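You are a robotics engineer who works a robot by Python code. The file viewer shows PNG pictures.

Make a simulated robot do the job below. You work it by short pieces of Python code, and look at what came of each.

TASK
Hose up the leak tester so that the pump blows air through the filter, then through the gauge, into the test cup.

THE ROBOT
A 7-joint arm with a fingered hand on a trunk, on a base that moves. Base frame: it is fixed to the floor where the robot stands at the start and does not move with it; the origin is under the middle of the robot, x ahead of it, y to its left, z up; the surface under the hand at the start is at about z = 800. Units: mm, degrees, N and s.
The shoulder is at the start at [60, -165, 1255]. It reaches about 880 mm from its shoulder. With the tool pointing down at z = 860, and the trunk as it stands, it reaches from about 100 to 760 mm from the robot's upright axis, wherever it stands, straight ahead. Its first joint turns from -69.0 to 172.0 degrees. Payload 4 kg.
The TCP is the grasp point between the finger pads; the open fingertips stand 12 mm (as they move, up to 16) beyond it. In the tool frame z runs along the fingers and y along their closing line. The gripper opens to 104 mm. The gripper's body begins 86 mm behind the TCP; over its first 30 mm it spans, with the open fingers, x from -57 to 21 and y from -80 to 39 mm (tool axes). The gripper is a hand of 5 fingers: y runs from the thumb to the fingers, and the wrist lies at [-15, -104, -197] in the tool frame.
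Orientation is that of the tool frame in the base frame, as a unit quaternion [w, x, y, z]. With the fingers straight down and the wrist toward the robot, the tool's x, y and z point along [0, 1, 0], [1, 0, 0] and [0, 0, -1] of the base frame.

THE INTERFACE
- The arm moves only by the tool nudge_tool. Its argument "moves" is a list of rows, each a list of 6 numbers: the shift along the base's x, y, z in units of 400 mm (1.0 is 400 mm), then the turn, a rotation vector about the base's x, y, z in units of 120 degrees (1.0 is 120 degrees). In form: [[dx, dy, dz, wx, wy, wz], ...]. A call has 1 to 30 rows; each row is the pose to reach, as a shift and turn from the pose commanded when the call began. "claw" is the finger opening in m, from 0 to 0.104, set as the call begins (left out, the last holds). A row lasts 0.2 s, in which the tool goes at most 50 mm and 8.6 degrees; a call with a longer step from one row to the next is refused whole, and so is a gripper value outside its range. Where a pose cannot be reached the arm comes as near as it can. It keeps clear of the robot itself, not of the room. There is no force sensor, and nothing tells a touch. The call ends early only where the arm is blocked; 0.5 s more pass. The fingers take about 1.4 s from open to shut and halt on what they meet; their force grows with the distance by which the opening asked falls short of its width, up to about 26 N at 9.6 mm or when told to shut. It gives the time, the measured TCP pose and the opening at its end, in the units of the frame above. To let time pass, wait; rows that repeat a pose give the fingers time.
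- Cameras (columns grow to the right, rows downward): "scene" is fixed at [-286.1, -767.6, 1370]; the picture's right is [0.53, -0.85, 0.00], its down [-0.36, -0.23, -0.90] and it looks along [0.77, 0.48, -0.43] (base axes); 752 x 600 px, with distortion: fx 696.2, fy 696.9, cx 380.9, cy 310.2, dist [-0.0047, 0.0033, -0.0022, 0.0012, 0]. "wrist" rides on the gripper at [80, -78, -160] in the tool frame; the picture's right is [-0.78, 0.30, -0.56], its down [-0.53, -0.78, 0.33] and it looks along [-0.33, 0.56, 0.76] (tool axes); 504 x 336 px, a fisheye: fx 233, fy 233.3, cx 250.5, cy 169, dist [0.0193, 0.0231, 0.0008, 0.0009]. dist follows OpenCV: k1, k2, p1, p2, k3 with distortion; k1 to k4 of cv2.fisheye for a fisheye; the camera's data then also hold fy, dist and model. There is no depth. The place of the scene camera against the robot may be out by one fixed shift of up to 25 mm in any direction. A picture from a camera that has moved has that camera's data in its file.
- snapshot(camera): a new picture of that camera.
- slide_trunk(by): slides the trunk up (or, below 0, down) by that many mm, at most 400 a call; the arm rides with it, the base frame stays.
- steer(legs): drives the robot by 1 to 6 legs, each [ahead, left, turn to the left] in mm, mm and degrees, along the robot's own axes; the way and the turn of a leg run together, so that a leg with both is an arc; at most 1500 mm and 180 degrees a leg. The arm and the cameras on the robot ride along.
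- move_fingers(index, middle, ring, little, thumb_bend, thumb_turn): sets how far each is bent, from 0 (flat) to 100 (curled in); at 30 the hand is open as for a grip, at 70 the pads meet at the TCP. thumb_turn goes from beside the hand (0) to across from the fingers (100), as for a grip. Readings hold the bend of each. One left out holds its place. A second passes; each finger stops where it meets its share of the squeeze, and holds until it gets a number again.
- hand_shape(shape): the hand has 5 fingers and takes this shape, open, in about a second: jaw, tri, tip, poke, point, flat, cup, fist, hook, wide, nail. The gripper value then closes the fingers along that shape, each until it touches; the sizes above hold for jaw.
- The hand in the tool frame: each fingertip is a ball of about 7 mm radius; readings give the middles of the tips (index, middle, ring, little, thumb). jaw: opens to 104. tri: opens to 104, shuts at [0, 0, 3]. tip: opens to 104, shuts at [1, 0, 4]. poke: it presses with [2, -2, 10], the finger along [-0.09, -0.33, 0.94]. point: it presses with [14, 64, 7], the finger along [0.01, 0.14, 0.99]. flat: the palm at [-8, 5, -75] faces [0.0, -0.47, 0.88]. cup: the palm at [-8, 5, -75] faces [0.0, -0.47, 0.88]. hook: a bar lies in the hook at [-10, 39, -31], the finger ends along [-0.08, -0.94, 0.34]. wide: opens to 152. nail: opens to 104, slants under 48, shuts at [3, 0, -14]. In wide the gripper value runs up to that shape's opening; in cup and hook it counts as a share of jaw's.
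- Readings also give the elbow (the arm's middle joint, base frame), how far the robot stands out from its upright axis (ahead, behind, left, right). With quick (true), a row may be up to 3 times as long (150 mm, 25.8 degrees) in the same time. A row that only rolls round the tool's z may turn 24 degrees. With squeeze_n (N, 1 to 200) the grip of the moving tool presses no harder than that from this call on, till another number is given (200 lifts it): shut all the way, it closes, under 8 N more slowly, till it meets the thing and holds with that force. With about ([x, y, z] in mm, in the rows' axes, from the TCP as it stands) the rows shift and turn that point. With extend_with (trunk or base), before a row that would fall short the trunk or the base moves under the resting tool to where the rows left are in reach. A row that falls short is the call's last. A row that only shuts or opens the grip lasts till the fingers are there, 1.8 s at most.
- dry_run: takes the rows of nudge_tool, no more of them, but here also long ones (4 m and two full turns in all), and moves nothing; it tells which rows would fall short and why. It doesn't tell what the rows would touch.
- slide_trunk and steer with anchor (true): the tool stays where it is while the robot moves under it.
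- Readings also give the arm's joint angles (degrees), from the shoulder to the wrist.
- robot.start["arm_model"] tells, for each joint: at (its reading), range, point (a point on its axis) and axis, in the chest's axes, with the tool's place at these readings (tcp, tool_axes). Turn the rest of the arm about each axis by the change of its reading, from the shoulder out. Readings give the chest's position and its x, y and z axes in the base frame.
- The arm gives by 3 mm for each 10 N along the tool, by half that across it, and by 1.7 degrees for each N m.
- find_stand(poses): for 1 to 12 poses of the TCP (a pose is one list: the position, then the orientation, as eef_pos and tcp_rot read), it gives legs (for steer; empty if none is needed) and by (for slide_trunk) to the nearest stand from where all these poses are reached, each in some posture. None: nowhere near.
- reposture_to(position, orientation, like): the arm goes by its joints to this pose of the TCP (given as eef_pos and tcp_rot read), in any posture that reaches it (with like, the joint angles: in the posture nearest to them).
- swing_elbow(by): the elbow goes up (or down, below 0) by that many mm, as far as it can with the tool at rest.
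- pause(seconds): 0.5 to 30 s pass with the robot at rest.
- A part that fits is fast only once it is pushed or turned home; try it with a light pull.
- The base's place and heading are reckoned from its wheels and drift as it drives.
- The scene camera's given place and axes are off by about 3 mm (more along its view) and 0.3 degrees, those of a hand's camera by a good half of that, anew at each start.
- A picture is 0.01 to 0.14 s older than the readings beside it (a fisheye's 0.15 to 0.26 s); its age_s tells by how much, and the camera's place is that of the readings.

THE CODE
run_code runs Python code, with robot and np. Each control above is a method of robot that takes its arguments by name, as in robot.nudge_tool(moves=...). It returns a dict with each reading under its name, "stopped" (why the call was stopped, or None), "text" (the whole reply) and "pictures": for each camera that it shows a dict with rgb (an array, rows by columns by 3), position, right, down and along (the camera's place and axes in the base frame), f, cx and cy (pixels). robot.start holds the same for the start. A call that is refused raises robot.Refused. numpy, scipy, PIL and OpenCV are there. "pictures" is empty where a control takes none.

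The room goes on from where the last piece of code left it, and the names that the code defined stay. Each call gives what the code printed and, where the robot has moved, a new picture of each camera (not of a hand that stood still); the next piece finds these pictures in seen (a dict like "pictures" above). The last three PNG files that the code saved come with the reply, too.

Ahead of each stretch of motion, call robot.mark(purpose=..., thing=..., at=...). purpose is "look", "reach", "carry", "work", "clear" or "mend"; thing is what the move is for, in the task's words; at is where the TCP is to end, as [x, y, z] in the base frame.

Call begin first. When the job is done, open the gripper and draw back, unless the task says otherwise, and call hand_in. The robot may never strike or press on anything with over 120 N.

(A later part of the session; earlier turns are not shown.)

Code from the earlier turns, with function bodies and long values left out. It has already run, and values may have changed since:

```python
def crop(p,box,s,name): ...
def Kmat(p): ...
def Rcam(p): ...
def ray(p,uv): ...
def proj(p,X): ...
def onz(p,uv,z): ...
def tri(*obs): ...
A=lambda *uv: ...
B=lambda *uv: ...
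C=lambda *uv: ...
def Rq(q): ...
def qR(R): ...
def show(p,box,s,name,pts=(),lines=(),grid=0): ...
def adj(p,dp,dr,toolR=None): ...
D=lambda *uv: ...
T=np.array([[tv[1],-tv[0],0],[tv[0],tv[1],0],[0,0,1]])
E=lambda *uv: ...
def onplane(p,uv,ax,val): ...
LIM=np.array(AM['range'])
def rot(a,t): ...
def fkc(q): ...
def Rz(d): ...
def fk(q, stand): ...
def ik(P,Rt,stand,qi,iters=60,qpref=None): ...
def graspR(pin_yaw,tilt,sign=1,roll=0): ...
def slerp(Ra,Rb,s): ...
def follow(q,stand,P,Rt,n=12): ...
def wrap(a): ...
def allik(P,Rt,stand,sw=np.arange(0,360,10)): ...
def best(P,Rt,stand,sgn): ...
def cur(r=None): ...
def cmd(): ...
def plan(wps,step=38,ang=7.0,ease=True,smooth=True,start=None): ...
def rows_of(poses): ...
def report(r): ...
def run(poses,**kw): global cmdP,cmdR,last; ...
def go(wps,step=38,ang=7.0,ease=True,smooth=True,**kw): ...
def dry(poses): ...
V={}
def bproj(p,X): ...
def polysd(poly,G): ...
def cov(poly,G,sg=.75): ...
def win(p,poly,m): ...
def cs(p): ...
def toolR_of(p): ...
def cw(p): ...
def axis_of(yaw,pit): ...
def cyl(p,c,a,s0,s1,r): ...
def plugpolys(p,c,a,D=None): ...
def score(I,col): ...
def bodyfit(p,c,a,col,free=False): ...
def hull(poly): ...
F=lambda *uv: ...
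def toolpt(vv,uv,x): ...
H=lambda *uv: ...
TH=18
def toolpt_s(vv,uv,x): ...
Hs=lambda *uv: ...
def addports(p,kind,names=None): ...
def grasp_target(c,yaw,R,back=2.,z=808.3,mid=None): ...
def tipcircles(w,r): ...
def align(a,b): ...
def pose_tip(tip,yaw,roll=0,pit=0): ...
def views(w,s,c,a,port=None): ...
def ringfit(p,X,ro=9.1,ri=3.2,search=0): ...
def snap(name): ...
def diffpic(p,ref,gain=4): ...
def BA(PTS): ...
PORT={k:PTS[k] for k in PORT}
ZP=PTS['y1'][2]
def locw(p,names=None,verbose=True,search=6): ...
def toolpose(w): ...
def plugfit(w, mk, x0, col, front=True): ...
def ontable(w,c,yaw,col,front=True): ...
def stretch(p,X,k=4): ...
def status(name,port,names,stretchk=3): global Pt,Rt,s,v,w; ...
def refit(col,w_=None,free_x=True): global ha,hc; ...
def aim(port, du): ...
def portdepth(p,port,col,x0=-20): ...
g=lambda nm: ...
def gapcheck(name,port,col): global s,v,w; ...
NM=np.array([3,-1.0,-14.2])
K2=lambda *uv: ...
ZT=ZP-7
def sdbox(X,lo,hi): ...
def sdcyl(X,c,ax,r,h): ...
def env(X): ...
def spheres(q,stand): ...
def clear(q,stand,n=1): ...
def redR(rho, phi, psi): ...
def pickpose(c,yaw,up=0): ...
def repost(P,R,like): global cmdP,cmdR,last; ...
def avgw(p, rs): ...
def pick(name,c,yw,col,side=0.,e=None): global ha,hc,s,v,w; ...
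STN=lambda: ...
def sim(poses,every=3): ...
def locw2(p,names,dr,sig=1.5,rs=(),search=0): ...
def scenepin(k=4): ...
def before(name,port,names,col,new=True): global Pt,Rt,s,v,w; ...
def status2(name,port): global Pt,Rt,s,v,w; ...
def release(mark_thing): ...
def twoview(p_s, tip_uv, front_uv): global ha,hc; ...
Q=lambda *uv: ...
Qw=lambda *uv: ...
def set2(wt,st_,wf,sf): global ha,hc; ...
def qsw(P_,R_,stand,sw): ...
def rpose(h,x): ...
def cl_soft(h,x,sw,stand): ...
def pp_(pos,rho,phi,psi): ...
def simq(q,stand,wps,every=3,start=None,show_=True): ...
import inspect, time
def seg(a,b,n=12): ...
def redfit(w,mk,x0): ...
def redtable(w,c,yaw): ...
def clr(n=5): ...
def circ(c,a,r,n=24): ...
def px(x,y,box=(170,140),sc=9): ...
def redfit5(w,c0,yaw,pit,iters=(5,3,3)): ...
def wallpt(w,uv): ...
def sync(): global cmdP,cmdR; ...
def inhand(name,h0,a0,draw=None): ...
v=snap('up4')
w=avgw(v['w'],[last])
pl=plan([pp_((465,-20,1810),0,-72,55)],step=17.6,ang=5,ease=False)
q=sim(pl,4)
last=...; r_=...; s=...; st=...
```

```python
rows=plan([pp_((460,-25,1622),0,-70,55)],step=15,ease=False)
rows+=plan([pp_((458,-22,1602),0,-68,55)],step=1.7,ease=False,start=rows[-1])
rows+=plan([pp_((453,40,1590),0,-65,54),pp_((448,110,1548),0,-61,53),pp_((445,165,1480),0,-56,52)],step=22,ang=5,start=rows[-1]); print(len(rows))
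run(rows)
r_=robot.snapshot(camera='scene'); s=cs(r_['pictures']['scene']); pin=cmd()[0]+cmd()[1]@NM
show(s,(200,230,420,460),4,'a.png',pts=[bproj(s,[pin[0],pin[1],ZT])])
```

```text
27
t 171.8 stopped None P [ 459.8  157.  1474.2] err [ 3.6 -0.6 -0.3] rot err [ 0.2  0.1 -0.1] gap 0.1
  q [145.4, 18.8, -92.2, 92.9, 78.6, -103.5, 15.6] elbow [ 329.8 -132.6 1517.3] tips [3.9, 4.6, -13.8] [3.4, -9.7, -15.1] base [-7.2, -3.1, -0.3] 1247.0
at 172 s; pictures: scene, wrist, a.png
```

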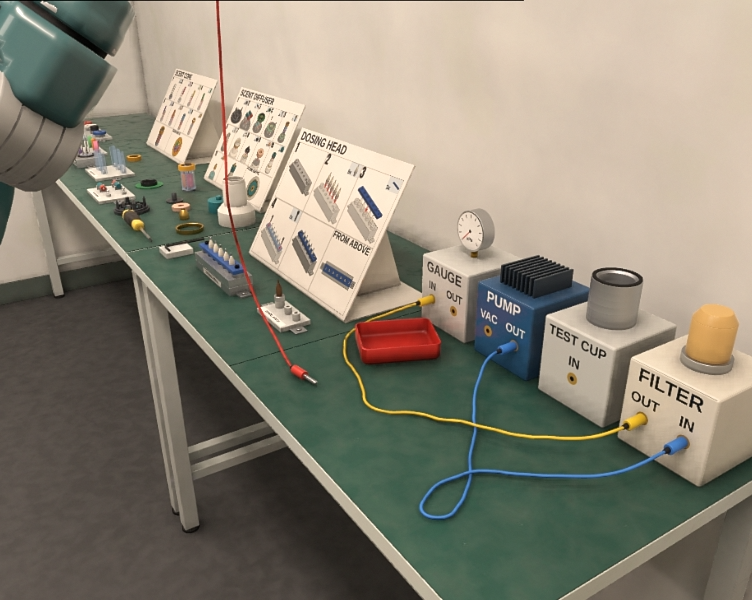

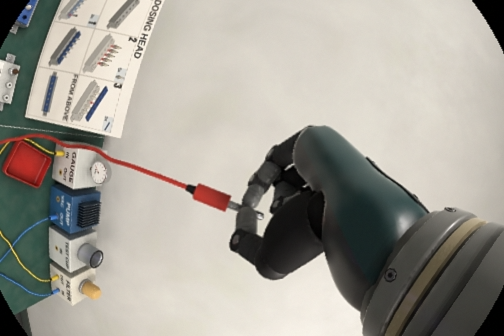

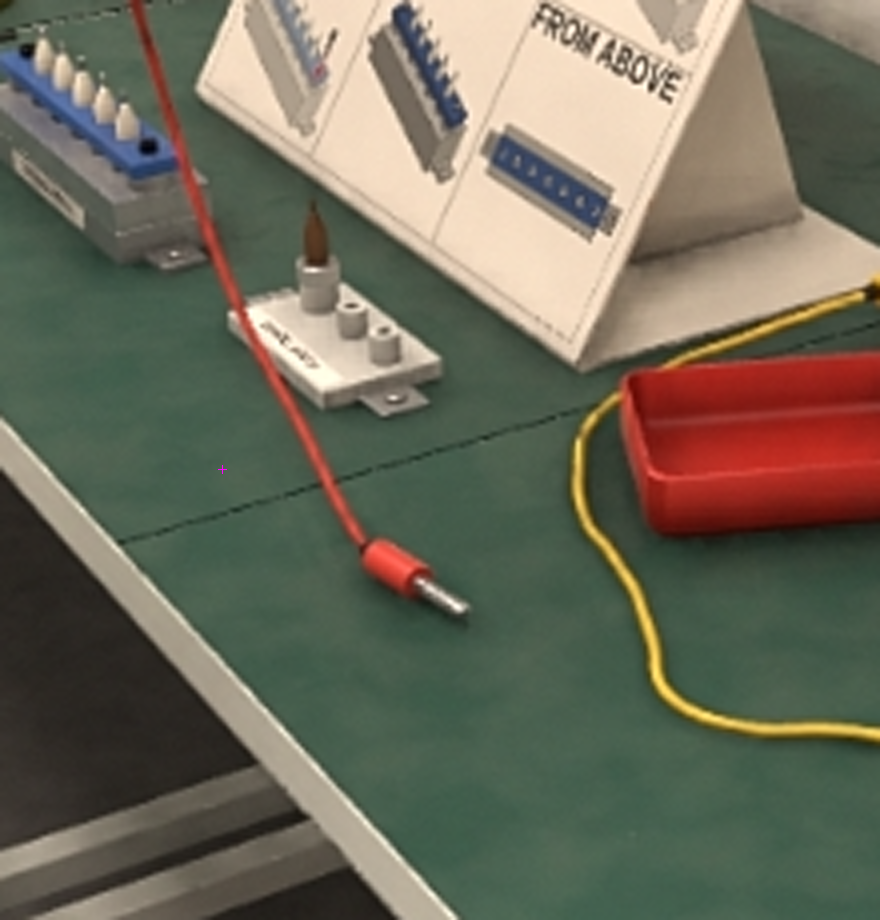

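```python
print(LIM.tolist())
st=STN(); qb=np.array(last['joint angles'],float)
LAY=[pp_((452,235,1340),0,-46,48),pp_((445,290,1200),0,-36,42),pp_((425,240,1060),0,-22,34),pp_((420,100,935),0,-5,26),pp_((438,-60,845),0,10,18)]
pl=plan(LAY,step=30,ang=6); print(len(pl)); q=sim(pl,3)
print(robot.dry_run(moves=rows_of(pl[-30:]))['text'])
```

```text
[[-66.0, 170.0], [-23.0, 147.0], [-147.0, 147.0], [2.0, 144.0], [-164.0, 164.0], [-115.0, 115.0], [-172.0, 172.0]]
30
0 [ 457.  165. 1461.] [ 144.   19.  -93.   93.   78. -102.   17.] 0.0 [(461, 'strut', 'iDIP'), (484, 'wall', 'iDIP')]
3 [ 461.  205. 1383.] [ 137.   15.  -95.   96.   77. -100.   30.] 0.0 [(405, 'strut', 'iDIP'), (427, 'sign', 'iDIP')]
6 [ 461.  241. 1303.] [130.  11. -98.  97.  75. -98.  42.] 0.0 [(365, 'strut', 'iDIP'), (371, 'sign', 'iDIP')]
9 [ 456.  277. 1224.] [ 122.    6. -101.   95.   72.  -95.   53.] 0.0 [(327, 'sign', 'iDIP'), (330, 'strut', 'iDIP')]
12 [ 446.  274. 1139.] [ 115.    7. -104.  101.   68.  -92.   67.] 0.0 [(274, 'head', 'iDIP'), (279, 'spare', 'iDIP')]
15 [ 432.  240. 1060.] [ 108.   13. -108.  110.   62.  -89.   82.] 0.0 [(204, 'spare', 'iDIP'), (215, 'head', 'iDIP')]
18 [426. 187. 991.] [ 101.   23. -113.  121.   52.  -85.   94.] 0.0 [(141, 'spare', 'iDIP'), (198, 'head', 'iDIP')]
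21 [423. 119. 937.] [  95.   37. -120.  130.   38.  -79.  101.] 0.0 [(101, 'spare', 'iDIP'), (182, 'tray', 'iDIP')]
24 [425.  47. 888.] [  89.   54. -127.  133.   21.  -68.  105.] 0.0 [(125, 'spare', 'iDIP'), (126, 'tray', 'iDIP')]
27 [434. -29. 845.] [  84.   71. -132.  130.    7.  -51.  107.] 0.0 [(89, 'tray', 'iDIP'), (191, 'spare', 'iPIP')]
29 [439. -60. 830.] [  82.   76. -133.  127.    2.  -43.  109.] 0.0 [(95, 'tray', 'iPIP'), (223, 'spare', 'iPIP')]
every row is in reach
fingertips at the last pose, as now bent (base frame): [[381.0, -237.0, 843.0], [371.0, -256.0, 884.0], [366.0, -274.0, 888.0], [364.0, -286.0, 891.0], [366.0, -236.0, 845.0]]
at 172 s; pictures: scene, wrist
```

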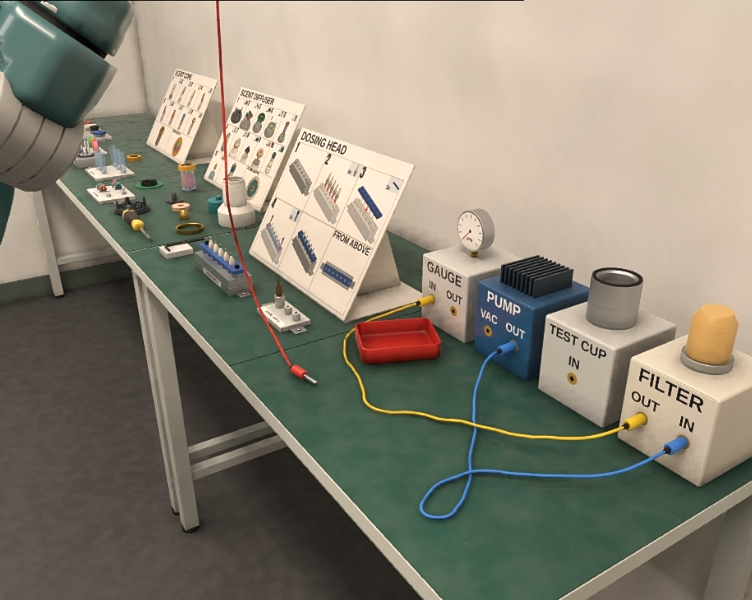

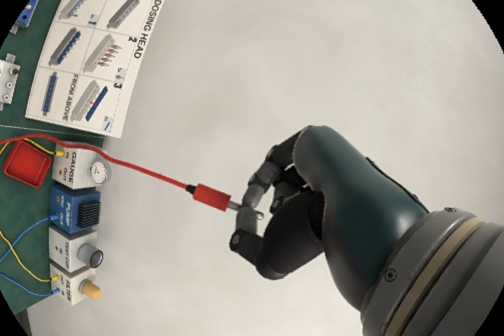

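```python
pl=plan([pp_((448,235,1340),0,-46,48),pp_((440,285,1200),0,-36,42),pp_((425,245,1075),0,-23,34)],step=30,ang=6)
run(pl)
r_=robot.snapshot(camera='scene'); s=cs(r_['pictures']['scene']); pin=cmd()[0]+cmd()[1]@NM
show(s,(150,200,390,440),4,'a.png',pts=[bproj(s,[pin[0],pin[1],ZT])])
```

```text
t 176.1 stopped None P [ 430.9  236.6 1062.5] err [ 0.4 -2.1 -0.6] rot err [ 0.2  0.1 -0.5] gap 0.1
  q [108.5, 12.7, -107.2, 111.6, 63.8, -90.9, 83.5] elbow [ 433.9  -48.2 1347.6] tips [3.9, 4.6, -13.8] [3.4, -10.5, -15.6] base [-7.1, -3.1, -0.3] 1246.0
at 176 s; pictures: scene, wrist, a.png
```

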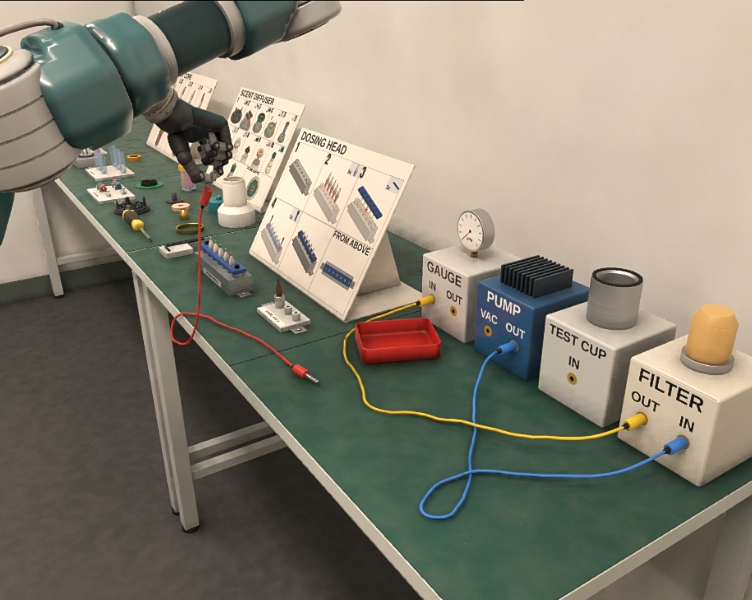

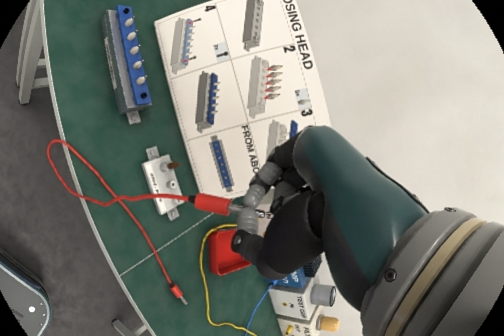

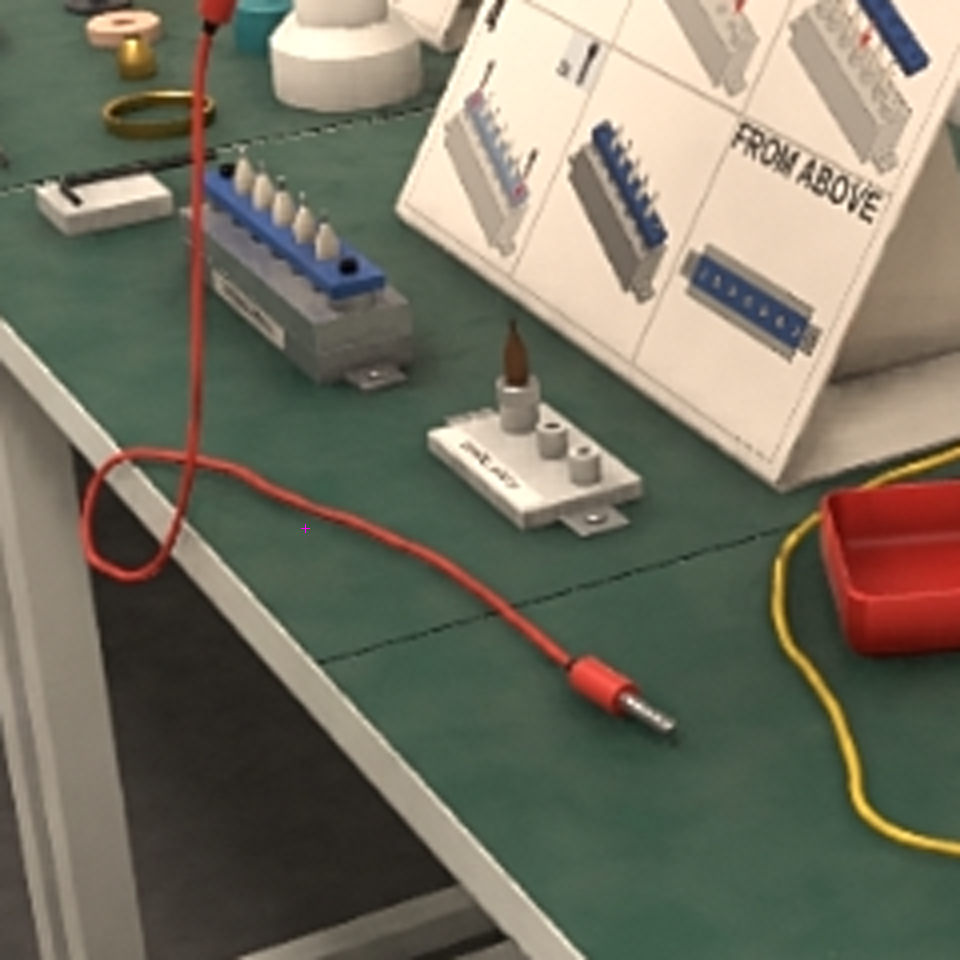

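```python
pl=plan([pp_((450,100,1030),0,-16,29),pp_((465,-40,965),0,-6,23),pp_((455,-135,875),0,5,17),pp_((448,-155,838),0,10,14)],step=32,ang=6); q=sim(pl,3)
run(pl)
v=snap('lay1'); s=cs(v['s']); pin=cmd()[0]+cmd()[1]@NM
show(s,(150,230,450,500),4,'a.png',pts=[bproj(s,[pin[0],pin[1],ZT])])
show(v['w'],(170,150,300,250),9,'b.png')
```

```text
0 [ 434.  223. 1059.] [ 108.   16. -108.  113.   62.  -89.   83.] 0.0 [(203, 'spare', 'iDIP'), (222, 'head', 'iDIP')]
3 [ 448.  136. 1033.] [ 107.   32. -113.  126.   56.  -86.   87.] 0.0 [(176, 'spare', 'iDIP'), (234, 'sign', 'iDIP')]
6 [ 460.   51. 1000.] [ 106.   51. -119.  135.   46.  -79.   86.] 0.0 [(177, 'spare', 'iDIP'), (199, 'tray', 'iDIP')]
9 [467. -30. 960.] [ 103.   71. -126.  138.   35.  -68.   80.] 0.0 [(153, 'tray', 'iDIP'), (214, 'spare', 'iDIP')]
12 [ 463. -102.  903.] [  98.   88. -132.  134.   25.  -50.   78.] 0.0 [(140, 'tray', 'iDIP'), (231, 'pump', 'iPIP')]
15 [ 451. -150.  834.] [  92.   93. -140.  124.    8.  -32.   94.] 0.0 [(161, 'tray', 'iPIP'), (238, 'pump', 'iPIP')]
16 [ 449. -155.  823.] [  92.   93. -143.  123.    3.  -29.  100.] 0.0 [(165, 'tray', 'iPIP'), (240, 'pump', 'iPIP')]
t 179.9 stopped None P [ 449.1 -155.6  821.1] err [ 0.  -0.4 -2.4] rot err [ 0.4  0.2 -0. ] gap 0.1
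  q [86.7, 92.6, -138.7, 123.7, 0.1, -30.5, 102.6] elbow [ 259.6 -437.3 1234.5] tips [4.5, 4.9, -14.0] [3.4, -10.5, -15.6] base [-7.1, -3.1, -0.3] 1248.9
at 180 s; pictures: scene, wrist, a.png, b.png
```

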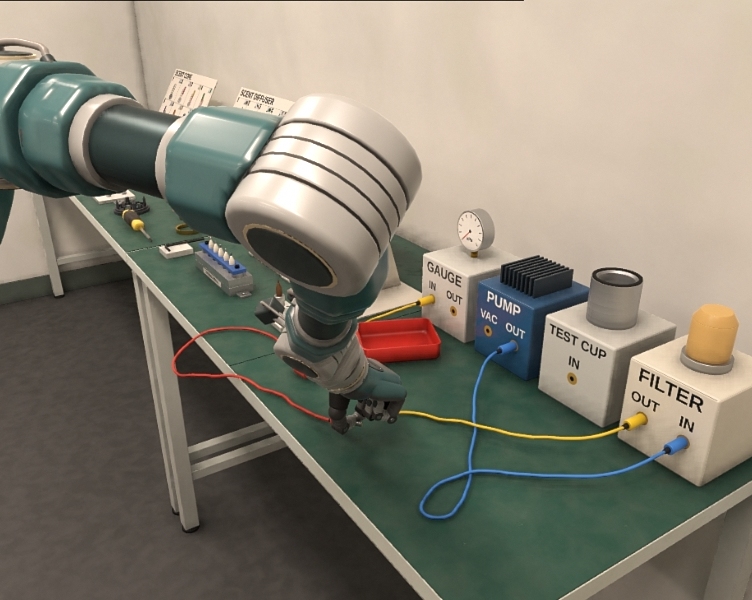

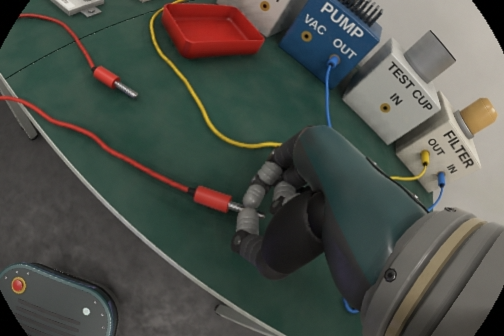

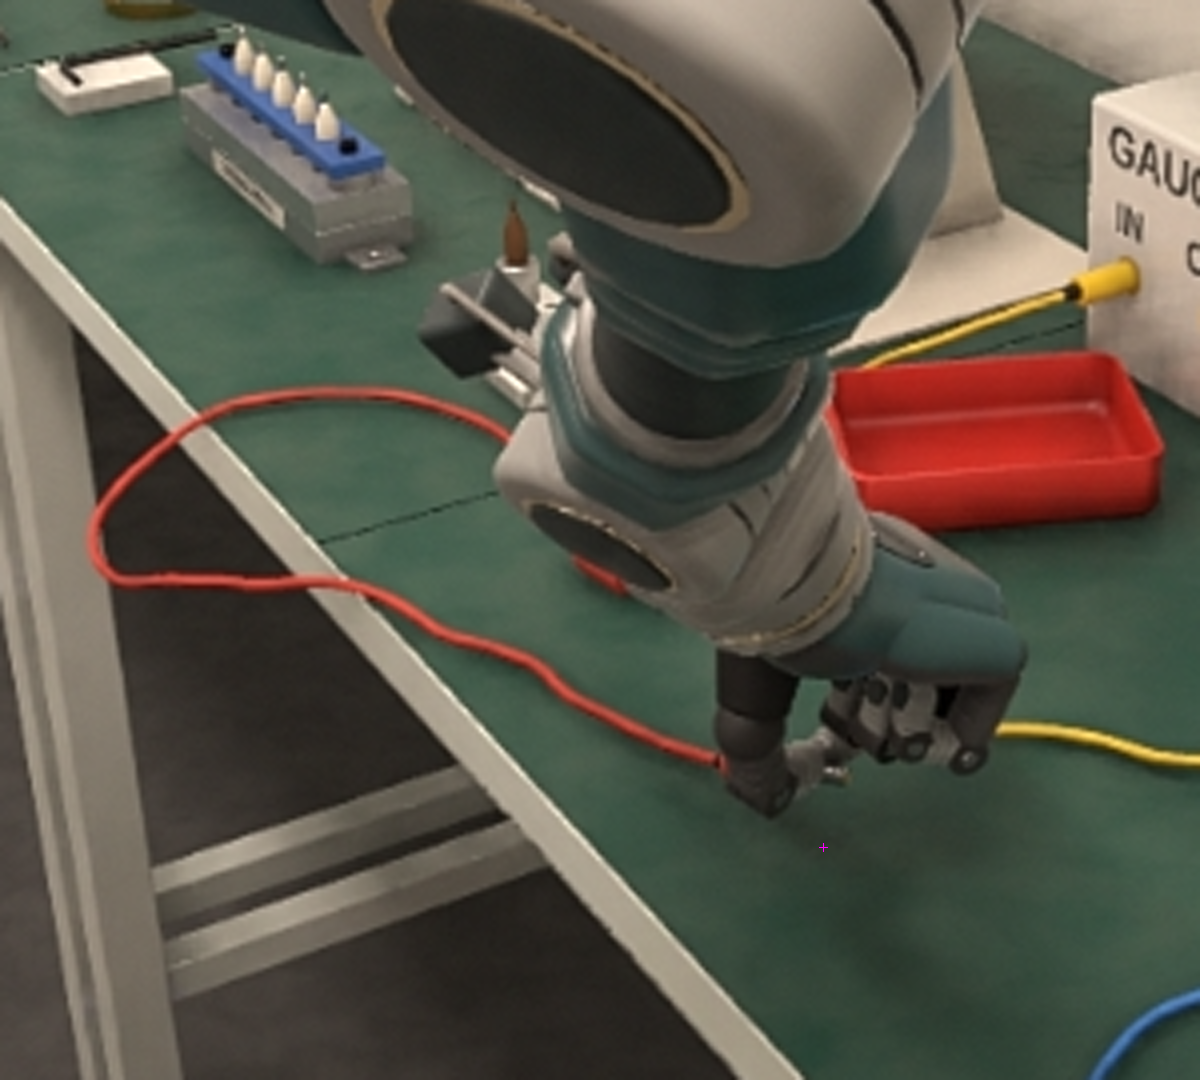

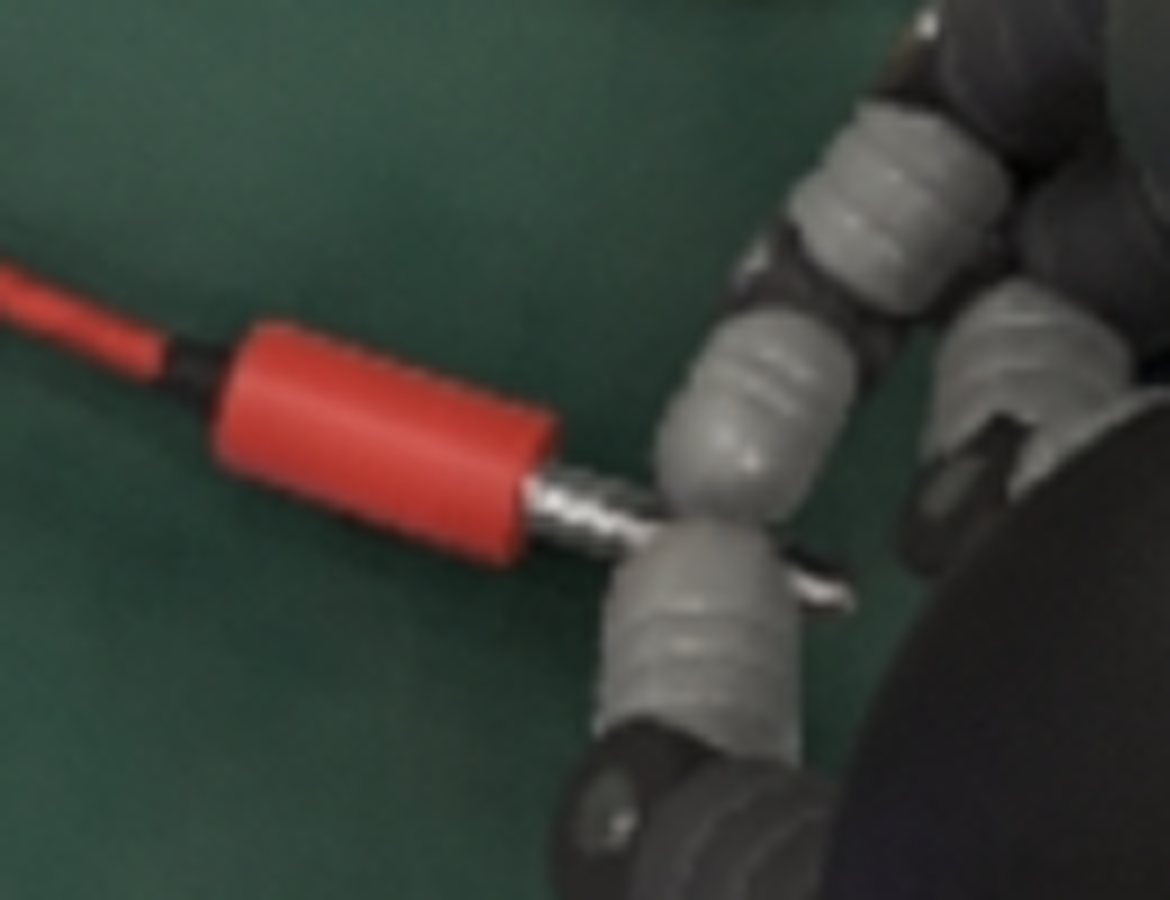

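```python
st=STN(); qb=np.array(last['joint angles'],float)
pl=plan([pp_((468,-205,826),0,12,20),pp_((472,-218,812),0,13,22)],step=20); q=sim(pl,1)
def famP(P_,R_,st,n=3):
    so=sorted([z for z in allik(P_,R_,st) if z[2][5]>0],key=lambda z:-z[0]); return [(round(m),s_,q.round().tolist()) for m,s_,q in so[:n]]
print('r1',famP(*pickpose(np.array([462,-192,ZP]),-68),st))
s=cs(V['lay1']['s']); w=avgw(V['lay1']['w'],[last]); c2=T@onz(w,(105,77),ZP); print(c2); c2,y2=redtable(w,c2,-85); print(c2,y2)
print('r2',famP(*pickpose(c2,y2),st))
hc=np.array([8.5,-1.5,-13.5]); ha=graspR(0,TH).T@np.array([1.,0,0])
print('tIN',famP(*pose_tip(PORT['tIN'],0,0),st)); print('gOUT',famP(*pose_tip(PORT['gOUT'],0,20),st))
for k in ('hy2','hy1','at3','at2','at4','hb2b'): print(k,V[k]['r']['joint angles'],cur(V[k]['r'])[0],V[k]['r']['robot x, y, heading'])
```

```text
0 [ 453. -165.  823.] [  87.   93. -138.  121.    3.  -26.   99.] 0.0 [(171, 'tray', 'iPIP'), (236, 'pump', 'iPIP')]
1 [ 460. -182.  820.] [  86.   95. -136.  117.    6.  -19.   93.] 0.0 [(183, 'tray', 'iPIP'), (229, 'pump', 'iPIP')]
2 [ 467. -199.  814.] [  84.   95. -135.  113.    9.  -13.   89.] 0.0 [(194, 'tray', 'iPIP'), (223, 'cupbox', 'iPIP')]
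3 [ 472. -213.  804.] [  86.   95. -137.  108.    6.   -7.   91.] 0.0 [(204, 'tray', 'iPIP'), (218, 'cupbox', 'k4')]
4 [ 473. -217.  797.] [  91.   94. -144.  106.    1.   -5.   95.] 0.0 [(207, 'tray', 'iPIP'), (216, 'cupbox', 'k4')]
r1 [(23, np.int64(60), [79.0, 54.0, -124.0, 89.0, -85.0, 86.0, 43.0]), (22, np.int64(70), [68.0, 57.0, -108.0, 89.0, -92.0, 93.0, 44.0]), (15, np.int64(80), [55.0, 58.0, -90.0, 89.0, -99.0, 100.0, 43.0])]
[468.4  40.4 808.6]
[469.6  41.  808.6] -80.98617729011174
r2 [(24, np.int64(70), [74.0, 22.0, -115.0, 63.0, -67.0, 91.0, 58.0]), (22, np.int64(60), [79.0, 20.0, -125.0, 63.0, -59.0, 86.0, 56.0]), (19, np.int64(80), [69.0, 24.0, -104.0, 63.0, -75.0, 96.0, 60.0])]
tIN [(34, np.int64(70), [72.0, 59.0, -104.0, 72.0, -130.0, 76.0, -29.0]), (28, np.int64(190), [31.0, 8.0, 31.0, 72.0, 136.0, 80.0, -94.0]), (27, np.int64(80), [61.0, 59.0, -87.0, 72.0, -137.0, 81.0, -33.0])]
gOUT [(39, np.int64(80), [74.0, 36.0, -100.0, 66.0, -117.0, 76.0, -17.0]), (35, np.int64(70), [81.0, 34.0, -112.0, 66.0, -109.0, 70.0, -15.0]), (35, np.int64(90), [68.0, 36.0, -88.0, 66.0, -125.0, 80.0, -20.0])]
hy2 [72.8, 37.7, -117.4, 108.5, -77.5, 75.2, 89.7] [482.1  72.9 811.9] [208.4, -1.9, -0.2]
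hy1 [67.8, 36.9, -114.8, 116.4, -84.3, 76.7, 97.9] [430.3  68.1 814.5] [208.4, -1.9, -0.2]
at3 [86.2, 42.0, -125.5, 112.6, -118.5, 84.2, 22.9] [683.6  72.  838.4] [208.4, -1.9, -0.2]
at2 [56.6, 47.1, -76.9, 74.0, 38.0, -95.9, 153.6] [ 685.8 -136.   837.6] [3.2, -0.7, 0.1]
at4 [74.7, 99.6, -122.3, 105.1, -149.1, 66.0, -22.0] [ 681.7 -375.8  837.8] [208.4, -1.9, -0.2]
hb2b [49.6, 77.6, -91.8, 109.8, 12.3, -40.0, 115.9] [ 565.3 -113.1  819.9] [3.2, -0.7, 0.1]
at 180 s; pictures: none, as the robot has not moved
```

```python
robot.mark(purpose="carry",thing="red hose",at=list(map(float,T.T@pp_((470,-212,814),0,8,20)[0])))
pl=plan([pp_((466,-200,830),0,9,19),pp_((470,-212,814),0,8,20)],step=18); q=sim(pl,1)
run(pl)
P,R=cmd(); robot.mark(purpose="clear",thing="red hose plug",at=list(map(float,T.T@(P+[0,10,110]))))
run([(P,R)],claw=0.026)
run(plan([(P+[0,0,25],R),(P+[0,10,110],R)],step=30))
v=snap('lay2'); s=cs(v['s']); w=avgw(v['w'],[last])
show(s,(150,260,450,520),4,'a.png')
```

```text
0 [ 452. -163.  823.] [  87.   93. -138.  121.    3.  -27.   99.] 0.0 [(170, 'tray', 'iPIP'), (237, 'pump', 'iPIP')]
1 [ 458. -176.  822.] [  86.   94. -137.  119.    5.  -23.   95.] 0.0 [(179, 'tray', 'iPIP'), (232, 'pump', 'iPIP')]
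2 [ 463. -190.  819.] [  86.   95. -135.  117.    8.  -20.   90.] 0.0 [(188, 'tray', 'iPIP'), (227, 'pump', 'iPIP')]
3 [ 468. -203.  814.] [  85.   95. -135.  114.    9.  -16.   87.] 0.0 [(196, 'tray', 'iPIP'), (222, 'cupbox', 'iPIP')]
4 [ 470. -210.  805.] [  86.   94. -138.  112.    4.  -15.   91.] 0.0 [(200, 'tray', 'iPIP'), (220, 'cupbox', 'iPIP')]
5 [ 471. -213.  800.] [  87.   94. -140.  111.    1.  -14.   95.] 0.0 [(202, 'tray', 'iPIP'), (220, 'cupbox', 'iPIP')]
t 181.9 stopped None P [ 472.7 -215.3  798. ] err [ 1.4 -2.7 -1.5] rot err [ 0.1  0.3 -0.2] gap 0.1
  q [83.9, 94.2, -137.2, 112.0, -1.3, -15.6, 96.8] elbow [ 250.7 -439.6 1239.3] tips [5.5, 5.4, -12.6] [3.4, -10.5, -15.6] base [-7.1, -3.1, -0.3] 1252.6
t 183.4 stopped None P [ 472.8 -215.2  798. ] err [ 1.5 -2.6 -1.5] rot err [ 0.1  0.3 -0.2] gap 25.4
  q [83.9, 94.2, -137.2, 112.0, -1.3, -15.6, 96.8] elbow [ 250.7 -439.6 1239.3] tips [1.7, 20.6, -12.7] [2.3, -20.7, -14.8] base [-7.1, -3.1, -0.3] 1252.6
t 185.4 stopped None P [ 472.1 -202.6  909.3] err [ 0.8 -0.  -0.2] rot err [ 0.1  0.3 -0.2] gap 25.4
  q [63.2, 106.2, -99.9, 125.6, 45.7, -23.4, 53.5] elbow [ 194.  -458.7 1281.9] tips [1.7, 20.6, -12.7] [2.3, -20.7, -14.8] base [-7.1, -3.1, -0.3] 1252.6
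at 185 s; pictures: scene, wrist, a.png
```

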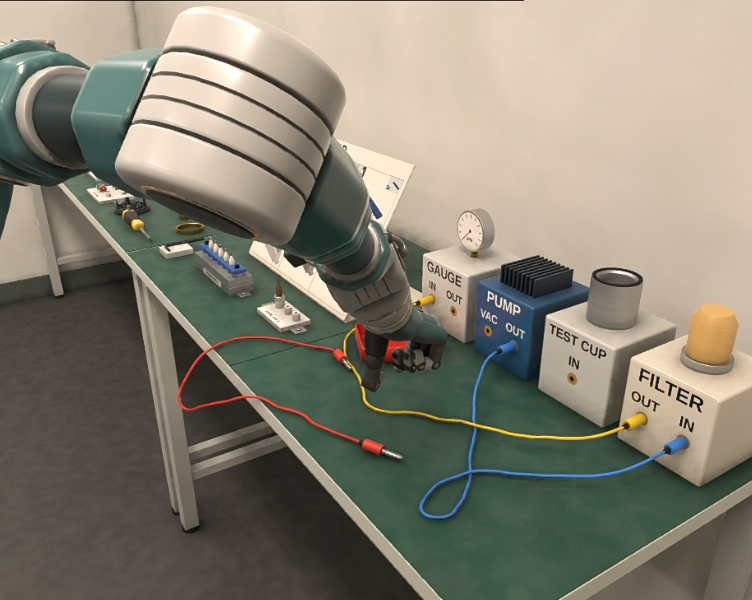

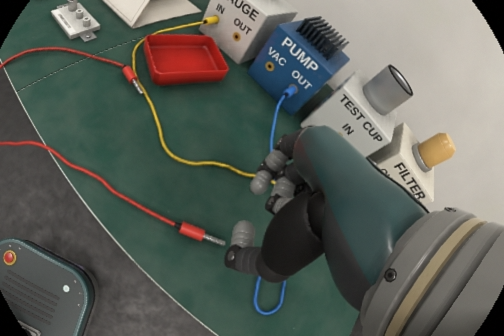

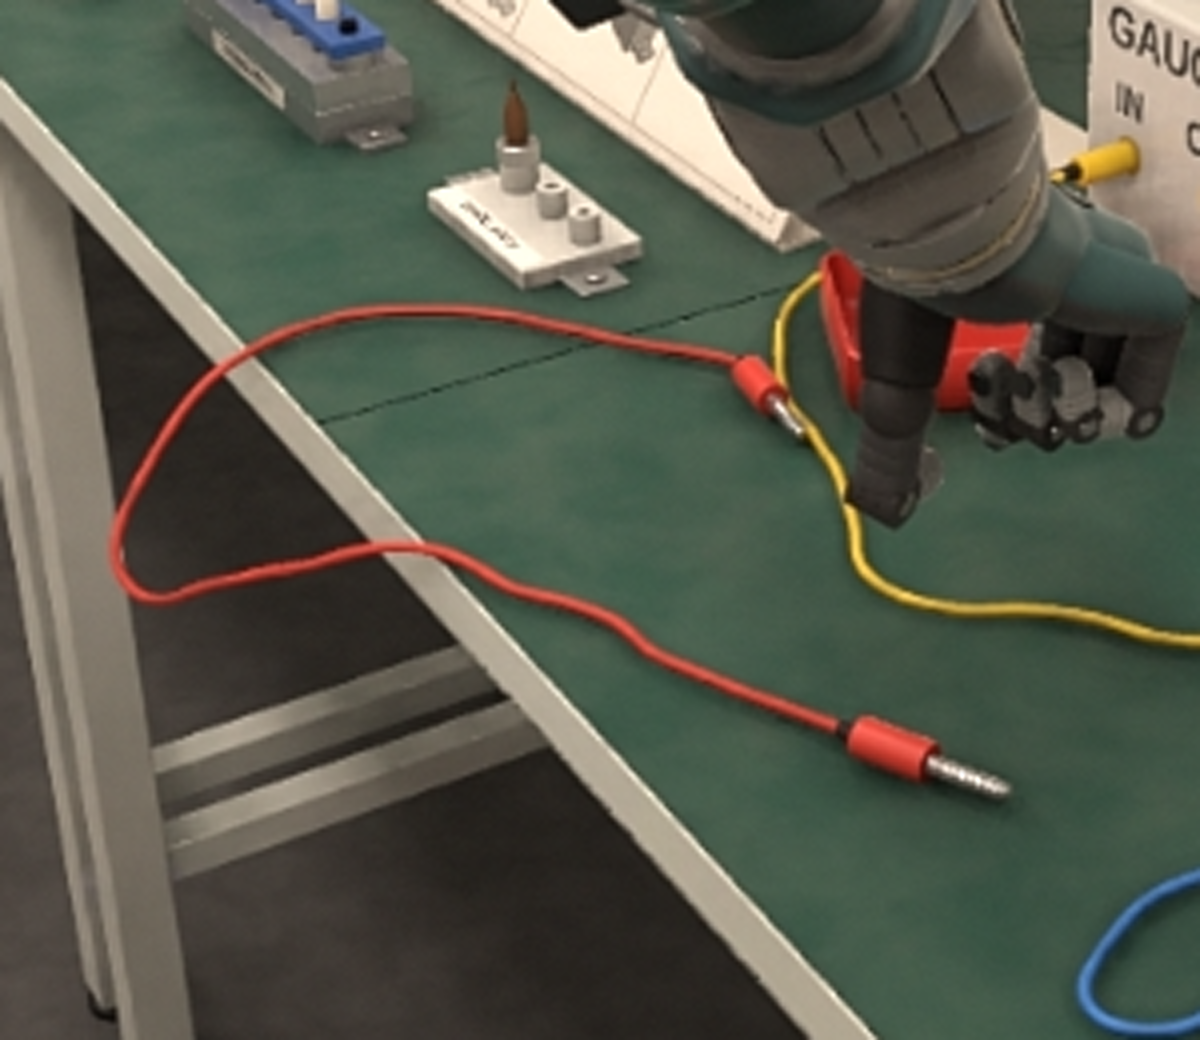

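```python
cr,yr=redtable(w,T@onz(w,(192,232),ZP),-55); print(cr,yr)
c2,y2=redtable(w,T@onz(w,(129,73),ZP),-100); print(c2,y2)
show(w,(100,40,260,260),5,'a.png',lines=[hull(z) for z in plugpolys(w,cr,axis_of(yr,0))[:2]]+[hull(z) for z in plugpolys(w,c2,axis_of(y2,0))[:2]])
st=STN(); qb=np.array(last['joint angles'],float)
for up in (60,80):
    P_,R_=pickpose(cr,yr,up); print(famP(P_,R_,st))
    qq=[z[2] for z in allik(P_,R_,st,[68]) if z[2][5]>0][0]; print(qq.round())
    for t in np.linspace(0,1,9):
        q=qb+(qq-qb)*t; X,rr=spheres(q,st); print('  ',fk(q,st)[0].round(),round((X[:,2]-rr).min()),clear(q,st,2))
```

```text
[ 457.9 -186.3  808.6] -65.18516553109193
[544.5  51.5 808.6] -98.27854734975793
[(18, np.int64(70), [79.0, 60.0, -114.0, 98.0, -89.0, 97.0, 45.0]), (16, np.int64(60), [91.0, 56.0, -131.0, 98.0, -83.0, 89.0, 45.0]), (10, np.int64(80), [64.0, 62.0, -94.0, 98.0, -95.0, 105.0, 45.0])]
[  81.   59. -117.   98.  -88.   95.   45.]
   [ 464. -201.  913.] 922 [(224, 'tray', 'iDIP'), (228, 'cupbox', 'iPIP')]
   [ 499. -142.  926.] 924 [(177, 'tray', 'iDIP'), (206, 'pump', 'lPIP')]
   [499. -81. 937.] 926 [(156, 'tray', 'iDIP'), (208, 'pump', 'lPIP')]
   [470. -35. 935.] 922 [(156, 'tray', 'tIP'), (214, 'spare', 'iDIP')]
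   [427. -16. 917.] 907 [(150, 'tray', 'tIP'), (213, 'spare', 'iDIP')]
   [390. -30. 887.] 884 [(155, 'tray', 'tIP'), (220, 'spare', 'lPIP')]
   [379. -74. 857.] 861 [(163, 'tray', 'tIP'), (228, 'pump', 'wrist')]
   [ 402. -132.  841.] 850 [(170, 'tray', 'tprox'), (213, 'pump', 'wrist')]
   [ 457. -186.  854.] 862 [(167, 'tray', 'cuff1'), (201, 'pump', 'wrist')]
[(17, np.int64(70), [83.0, 61.0, -116.0, 100.0, -87.0, 98.0, 46.0]), (14, np.int64(60), [95.0, 57.0, -133.0, 100.0, -81.0, 90.0, 45.0]), (9, np.int64(80), [68.0, 63.0, -96.0, 100.0, -94.0, 106.0, 46.0])]
[  86.   60. -120.  100.  -86.   96.   46.]
   [ 464. -201.  913.] 922 [(224, 'tray', 'iDIP'), (228, 'cupbox', 'iPIP')]
   [ 499. -140.  929.] 926 [(178, 'tray', 'iDIP'), (207, 'pump', 'lPIP')]
   [498. -77. 942.] 931 [(160, 'tray', 'iDIP'), (211, 'pump', 'lPIP')]
   [468. -30. 944.] 930 [(160, 'tray', 'tIP'), (215, 'spare', 'iDIP')]
   [424. -11. 929.] 917 [(156, 'tray', 'tIP'), (216, 'spare', 'iDIP')]
   [387. -26. 901.] 896 [(161, 'tray', 'tIP'), (223, 'spare', 'lPIP')]
   [376. -70. 872.] 875 [(167, 'tray', 'tIP'), (234, 'pump', 'wrist')]
   [ 401. -130.  858.] 866 [(173, 'tray', 'tIP'), (221, 'pump', 'wrist')]
   [ 457. -186.  874.] 882 [(181, 'tray', 'cuff1'), (211, 'pump', 'wrist')]
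at 185 s; pictures: a.png
```

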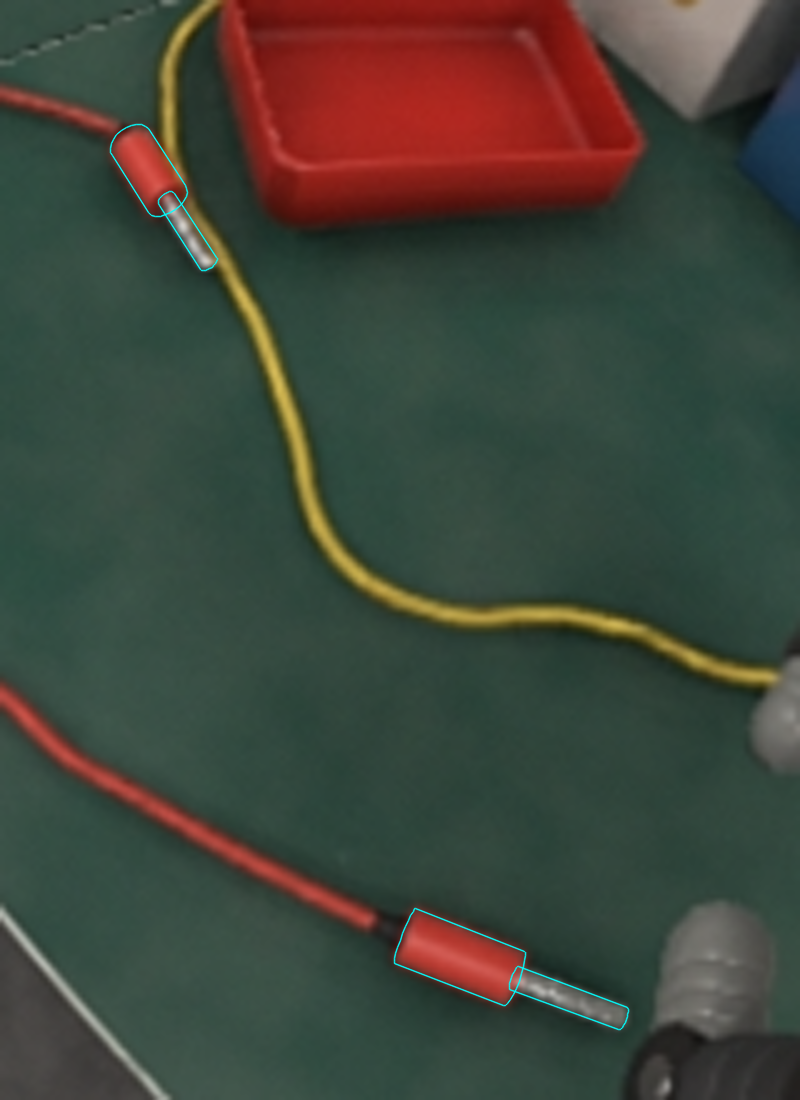

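```python
P_,R_=pickpose(cr,yr,70); qq=[z[2] for z in allik(P_,R_,st,[68]) if z[2][5]>0][0]
robot.mark(purpose="reach",thing="red hose plug",at=list(map(float,T.T@pickpose(cr,yr)[0])))
repost(P_,R_,qq)
go([pickpose(cr,yr,20)],step=22)
v=snap('hr1'); w=avgw(v['w'],[last]); s=cs(v['s'])
c,yw=redtable(w,cr,yr); print(c,yw)
show(w,(170,150,290,250),9,'a.png',lines=[hull(z) for z in plugpolys(w,c,axis_of(yw,0))[:2]])
```

```text
t 189.5 stopped None P [ 454.4 -184.1  864.3] err [-1.1 -0.6  1.2] rot err [ 0.2  0.3 -0.1] gap 25.4
  q [83.3, 60.9, -117.3, 102.0, -86.8, 96.7, 47.8] elbow [ 401.8 -315.6 1219.2] tips [1.7, 20.6, -12.7] [2.3, -20.7, -14.8] base [-7.1, -3.1, -0.3] 1247.9
t 190.8 stopped None P [ 455.5 -183.1  813.7] err [-0.1  0.5  0.6] rot err [ 0.2  0.3 -0.1] gap 25.4
  q [77.2, 57.2, -117.9, 96.0, -88.7, 91.1, 46.3] elbow [ 410.1 -301.8 1195. ] tips [1.7, 20.6, -12.7] [2.3, -20.7, -14.8] base [-7.1, -3.1, -0.3] 1247.9
[ 457.  -186.9  808.6] -68.70809344484802
at 191 s; pictures: scene, wrist, a.png
```

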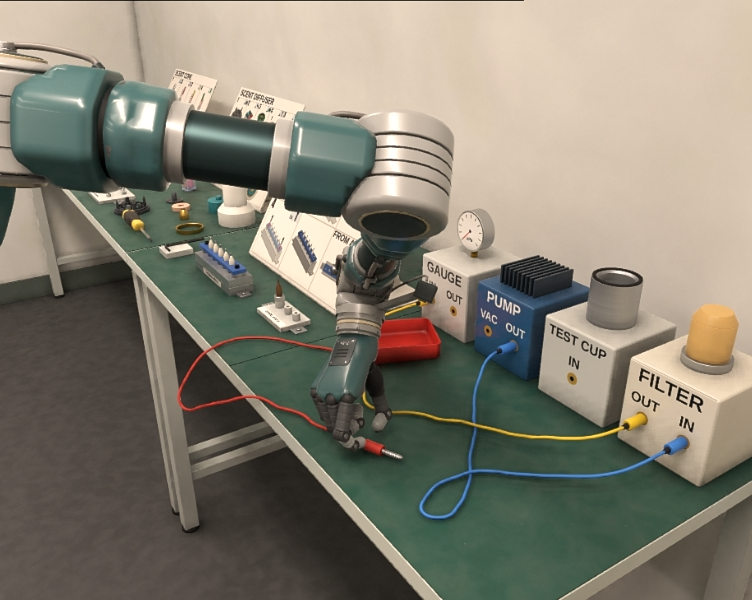

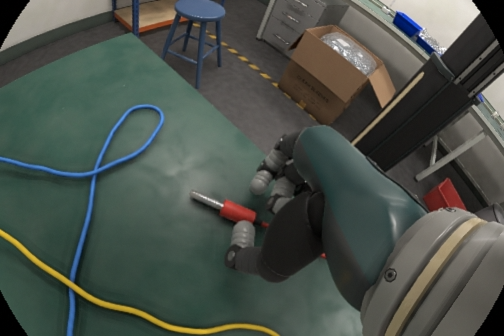

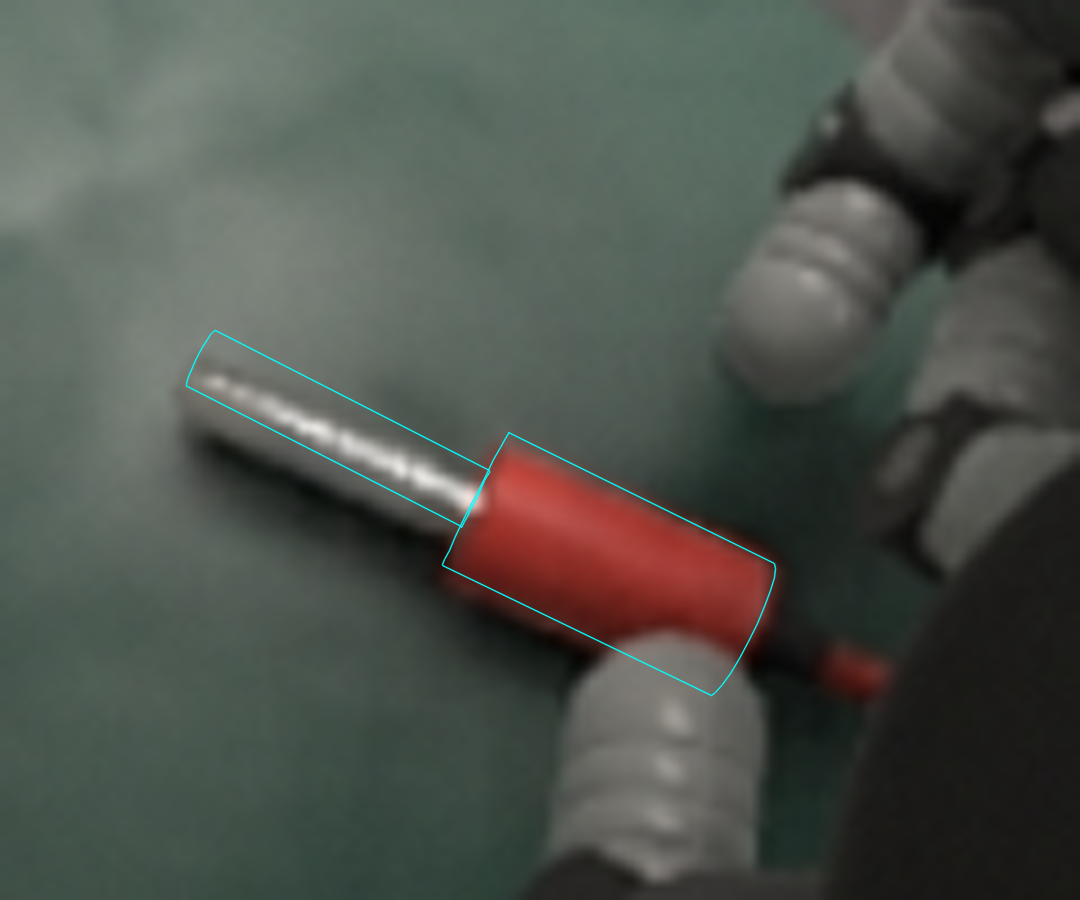

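```python
tp=T@onz(w,px(188,394,(170,150)),ZP); fr=T@onz(w,px(474,515,(170,150)),ZP); print(tp,fr,np.linalg.norm(tp-fr))
a=(tp-fr)/np.linalg.norm(tp-fr); yw=np.degrees(np.arctan2(a[1],a[0])); c=fr-a*14; print(c,yw)
show(w,(170,150,290,250),9,'a.png',lines=[hull(z) for z in plugpolys(w,c,axis_of(yw,0))[:2]])
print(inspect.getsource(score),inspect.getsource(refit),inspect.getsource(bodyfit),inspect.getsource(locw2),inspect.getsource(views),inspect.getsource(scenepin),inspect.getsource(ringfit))
```

```text
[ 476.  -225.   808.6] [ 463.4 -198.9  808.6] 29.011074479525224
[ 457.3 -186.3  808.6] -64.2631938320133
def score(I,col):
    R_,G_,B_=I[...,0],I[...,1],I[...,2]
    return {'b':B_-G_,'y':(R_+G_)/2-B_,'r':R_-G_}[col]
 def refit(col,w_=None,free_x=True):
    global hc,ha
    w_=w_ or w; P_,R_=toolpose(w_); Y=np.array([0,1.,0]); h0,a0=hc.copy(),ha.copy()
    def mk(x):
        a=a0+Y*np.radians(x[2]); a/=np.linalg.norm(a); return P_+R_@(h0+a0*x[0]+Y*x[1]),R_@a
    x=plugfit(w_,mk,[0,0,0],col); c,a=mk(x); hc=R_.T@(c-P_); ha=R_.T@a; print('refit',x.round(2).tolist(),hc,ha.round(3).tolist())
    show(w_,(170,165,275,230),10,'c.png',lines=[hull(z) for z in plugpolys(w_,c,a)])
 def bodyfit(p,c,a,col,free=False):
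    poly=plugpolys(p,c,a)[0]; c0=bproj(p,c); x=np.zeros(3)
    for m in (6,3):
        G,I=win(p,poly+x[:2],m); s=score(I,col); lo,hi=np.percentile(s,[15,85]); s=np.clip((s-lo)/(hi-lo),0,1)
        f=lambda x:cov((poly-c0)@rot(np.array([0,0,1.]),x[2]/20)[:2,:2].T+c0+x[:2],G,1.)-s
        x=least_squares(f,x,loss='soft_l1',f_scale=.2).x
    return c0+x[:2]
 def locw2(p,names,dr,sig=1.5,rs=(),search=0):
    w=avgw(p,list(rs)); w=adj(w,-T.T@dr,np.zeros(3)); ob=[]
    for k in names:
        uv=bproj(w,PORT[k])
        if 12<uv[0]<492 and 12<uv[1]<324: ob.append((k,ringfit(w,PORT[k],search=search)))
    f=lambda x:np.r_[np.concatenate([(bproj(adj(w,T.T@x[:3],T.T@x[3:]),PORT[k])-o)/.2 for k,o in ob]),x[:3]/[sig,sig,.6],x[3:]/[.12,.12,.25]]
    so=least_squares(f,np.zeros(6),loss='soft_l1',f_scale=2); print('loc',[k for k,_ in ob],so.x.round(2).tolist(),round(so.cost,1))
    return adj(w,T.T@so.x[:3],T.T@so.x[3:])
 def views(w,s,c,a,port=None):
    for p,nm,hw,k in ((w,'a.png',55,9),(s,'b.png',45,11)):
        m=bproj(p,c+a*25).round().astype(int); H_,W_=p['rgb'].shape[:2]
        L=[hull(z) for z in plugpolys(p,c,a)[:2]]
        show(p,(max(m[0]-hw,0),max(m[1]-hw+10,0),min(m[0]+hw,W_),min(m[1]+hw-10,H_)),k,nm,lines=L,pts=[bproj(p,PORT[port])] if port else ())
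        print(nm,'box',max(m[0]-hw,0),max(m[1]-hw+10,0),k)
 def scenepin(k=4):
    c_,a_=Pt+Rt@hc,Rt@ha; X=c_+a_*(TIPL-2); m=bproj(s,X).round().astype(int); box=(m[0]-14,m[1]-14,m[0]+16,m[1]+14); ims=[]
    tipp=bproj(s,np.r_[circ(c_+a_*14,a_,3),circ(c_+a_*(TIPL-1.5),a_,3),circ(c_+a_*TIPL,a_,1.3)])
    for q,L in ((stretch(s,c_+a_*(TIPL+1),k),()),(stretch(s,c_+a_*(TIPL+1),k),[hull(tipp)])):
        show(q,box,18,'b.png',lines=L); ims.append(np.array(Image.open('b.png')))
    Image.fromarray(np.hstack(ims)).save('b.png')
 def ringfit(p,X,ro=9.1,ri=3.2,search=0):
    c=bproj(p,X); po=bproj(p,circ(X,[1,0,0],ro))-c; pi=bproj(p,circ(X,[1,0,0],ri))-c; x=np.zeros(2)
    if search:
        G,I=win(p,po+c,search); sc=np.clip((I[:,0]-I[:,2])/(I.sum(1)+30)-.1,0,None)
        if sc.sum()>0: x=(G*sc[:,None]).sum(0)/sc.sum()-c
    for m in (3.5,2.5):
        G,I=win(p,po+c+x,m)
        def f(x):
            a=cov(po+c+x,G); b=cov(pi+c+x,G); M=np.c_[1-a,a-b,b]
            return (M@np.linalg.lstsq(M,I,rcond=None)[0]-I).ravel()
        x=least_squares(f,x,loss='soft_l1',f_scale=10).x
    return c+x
at 191 s; pictures: a.png
```

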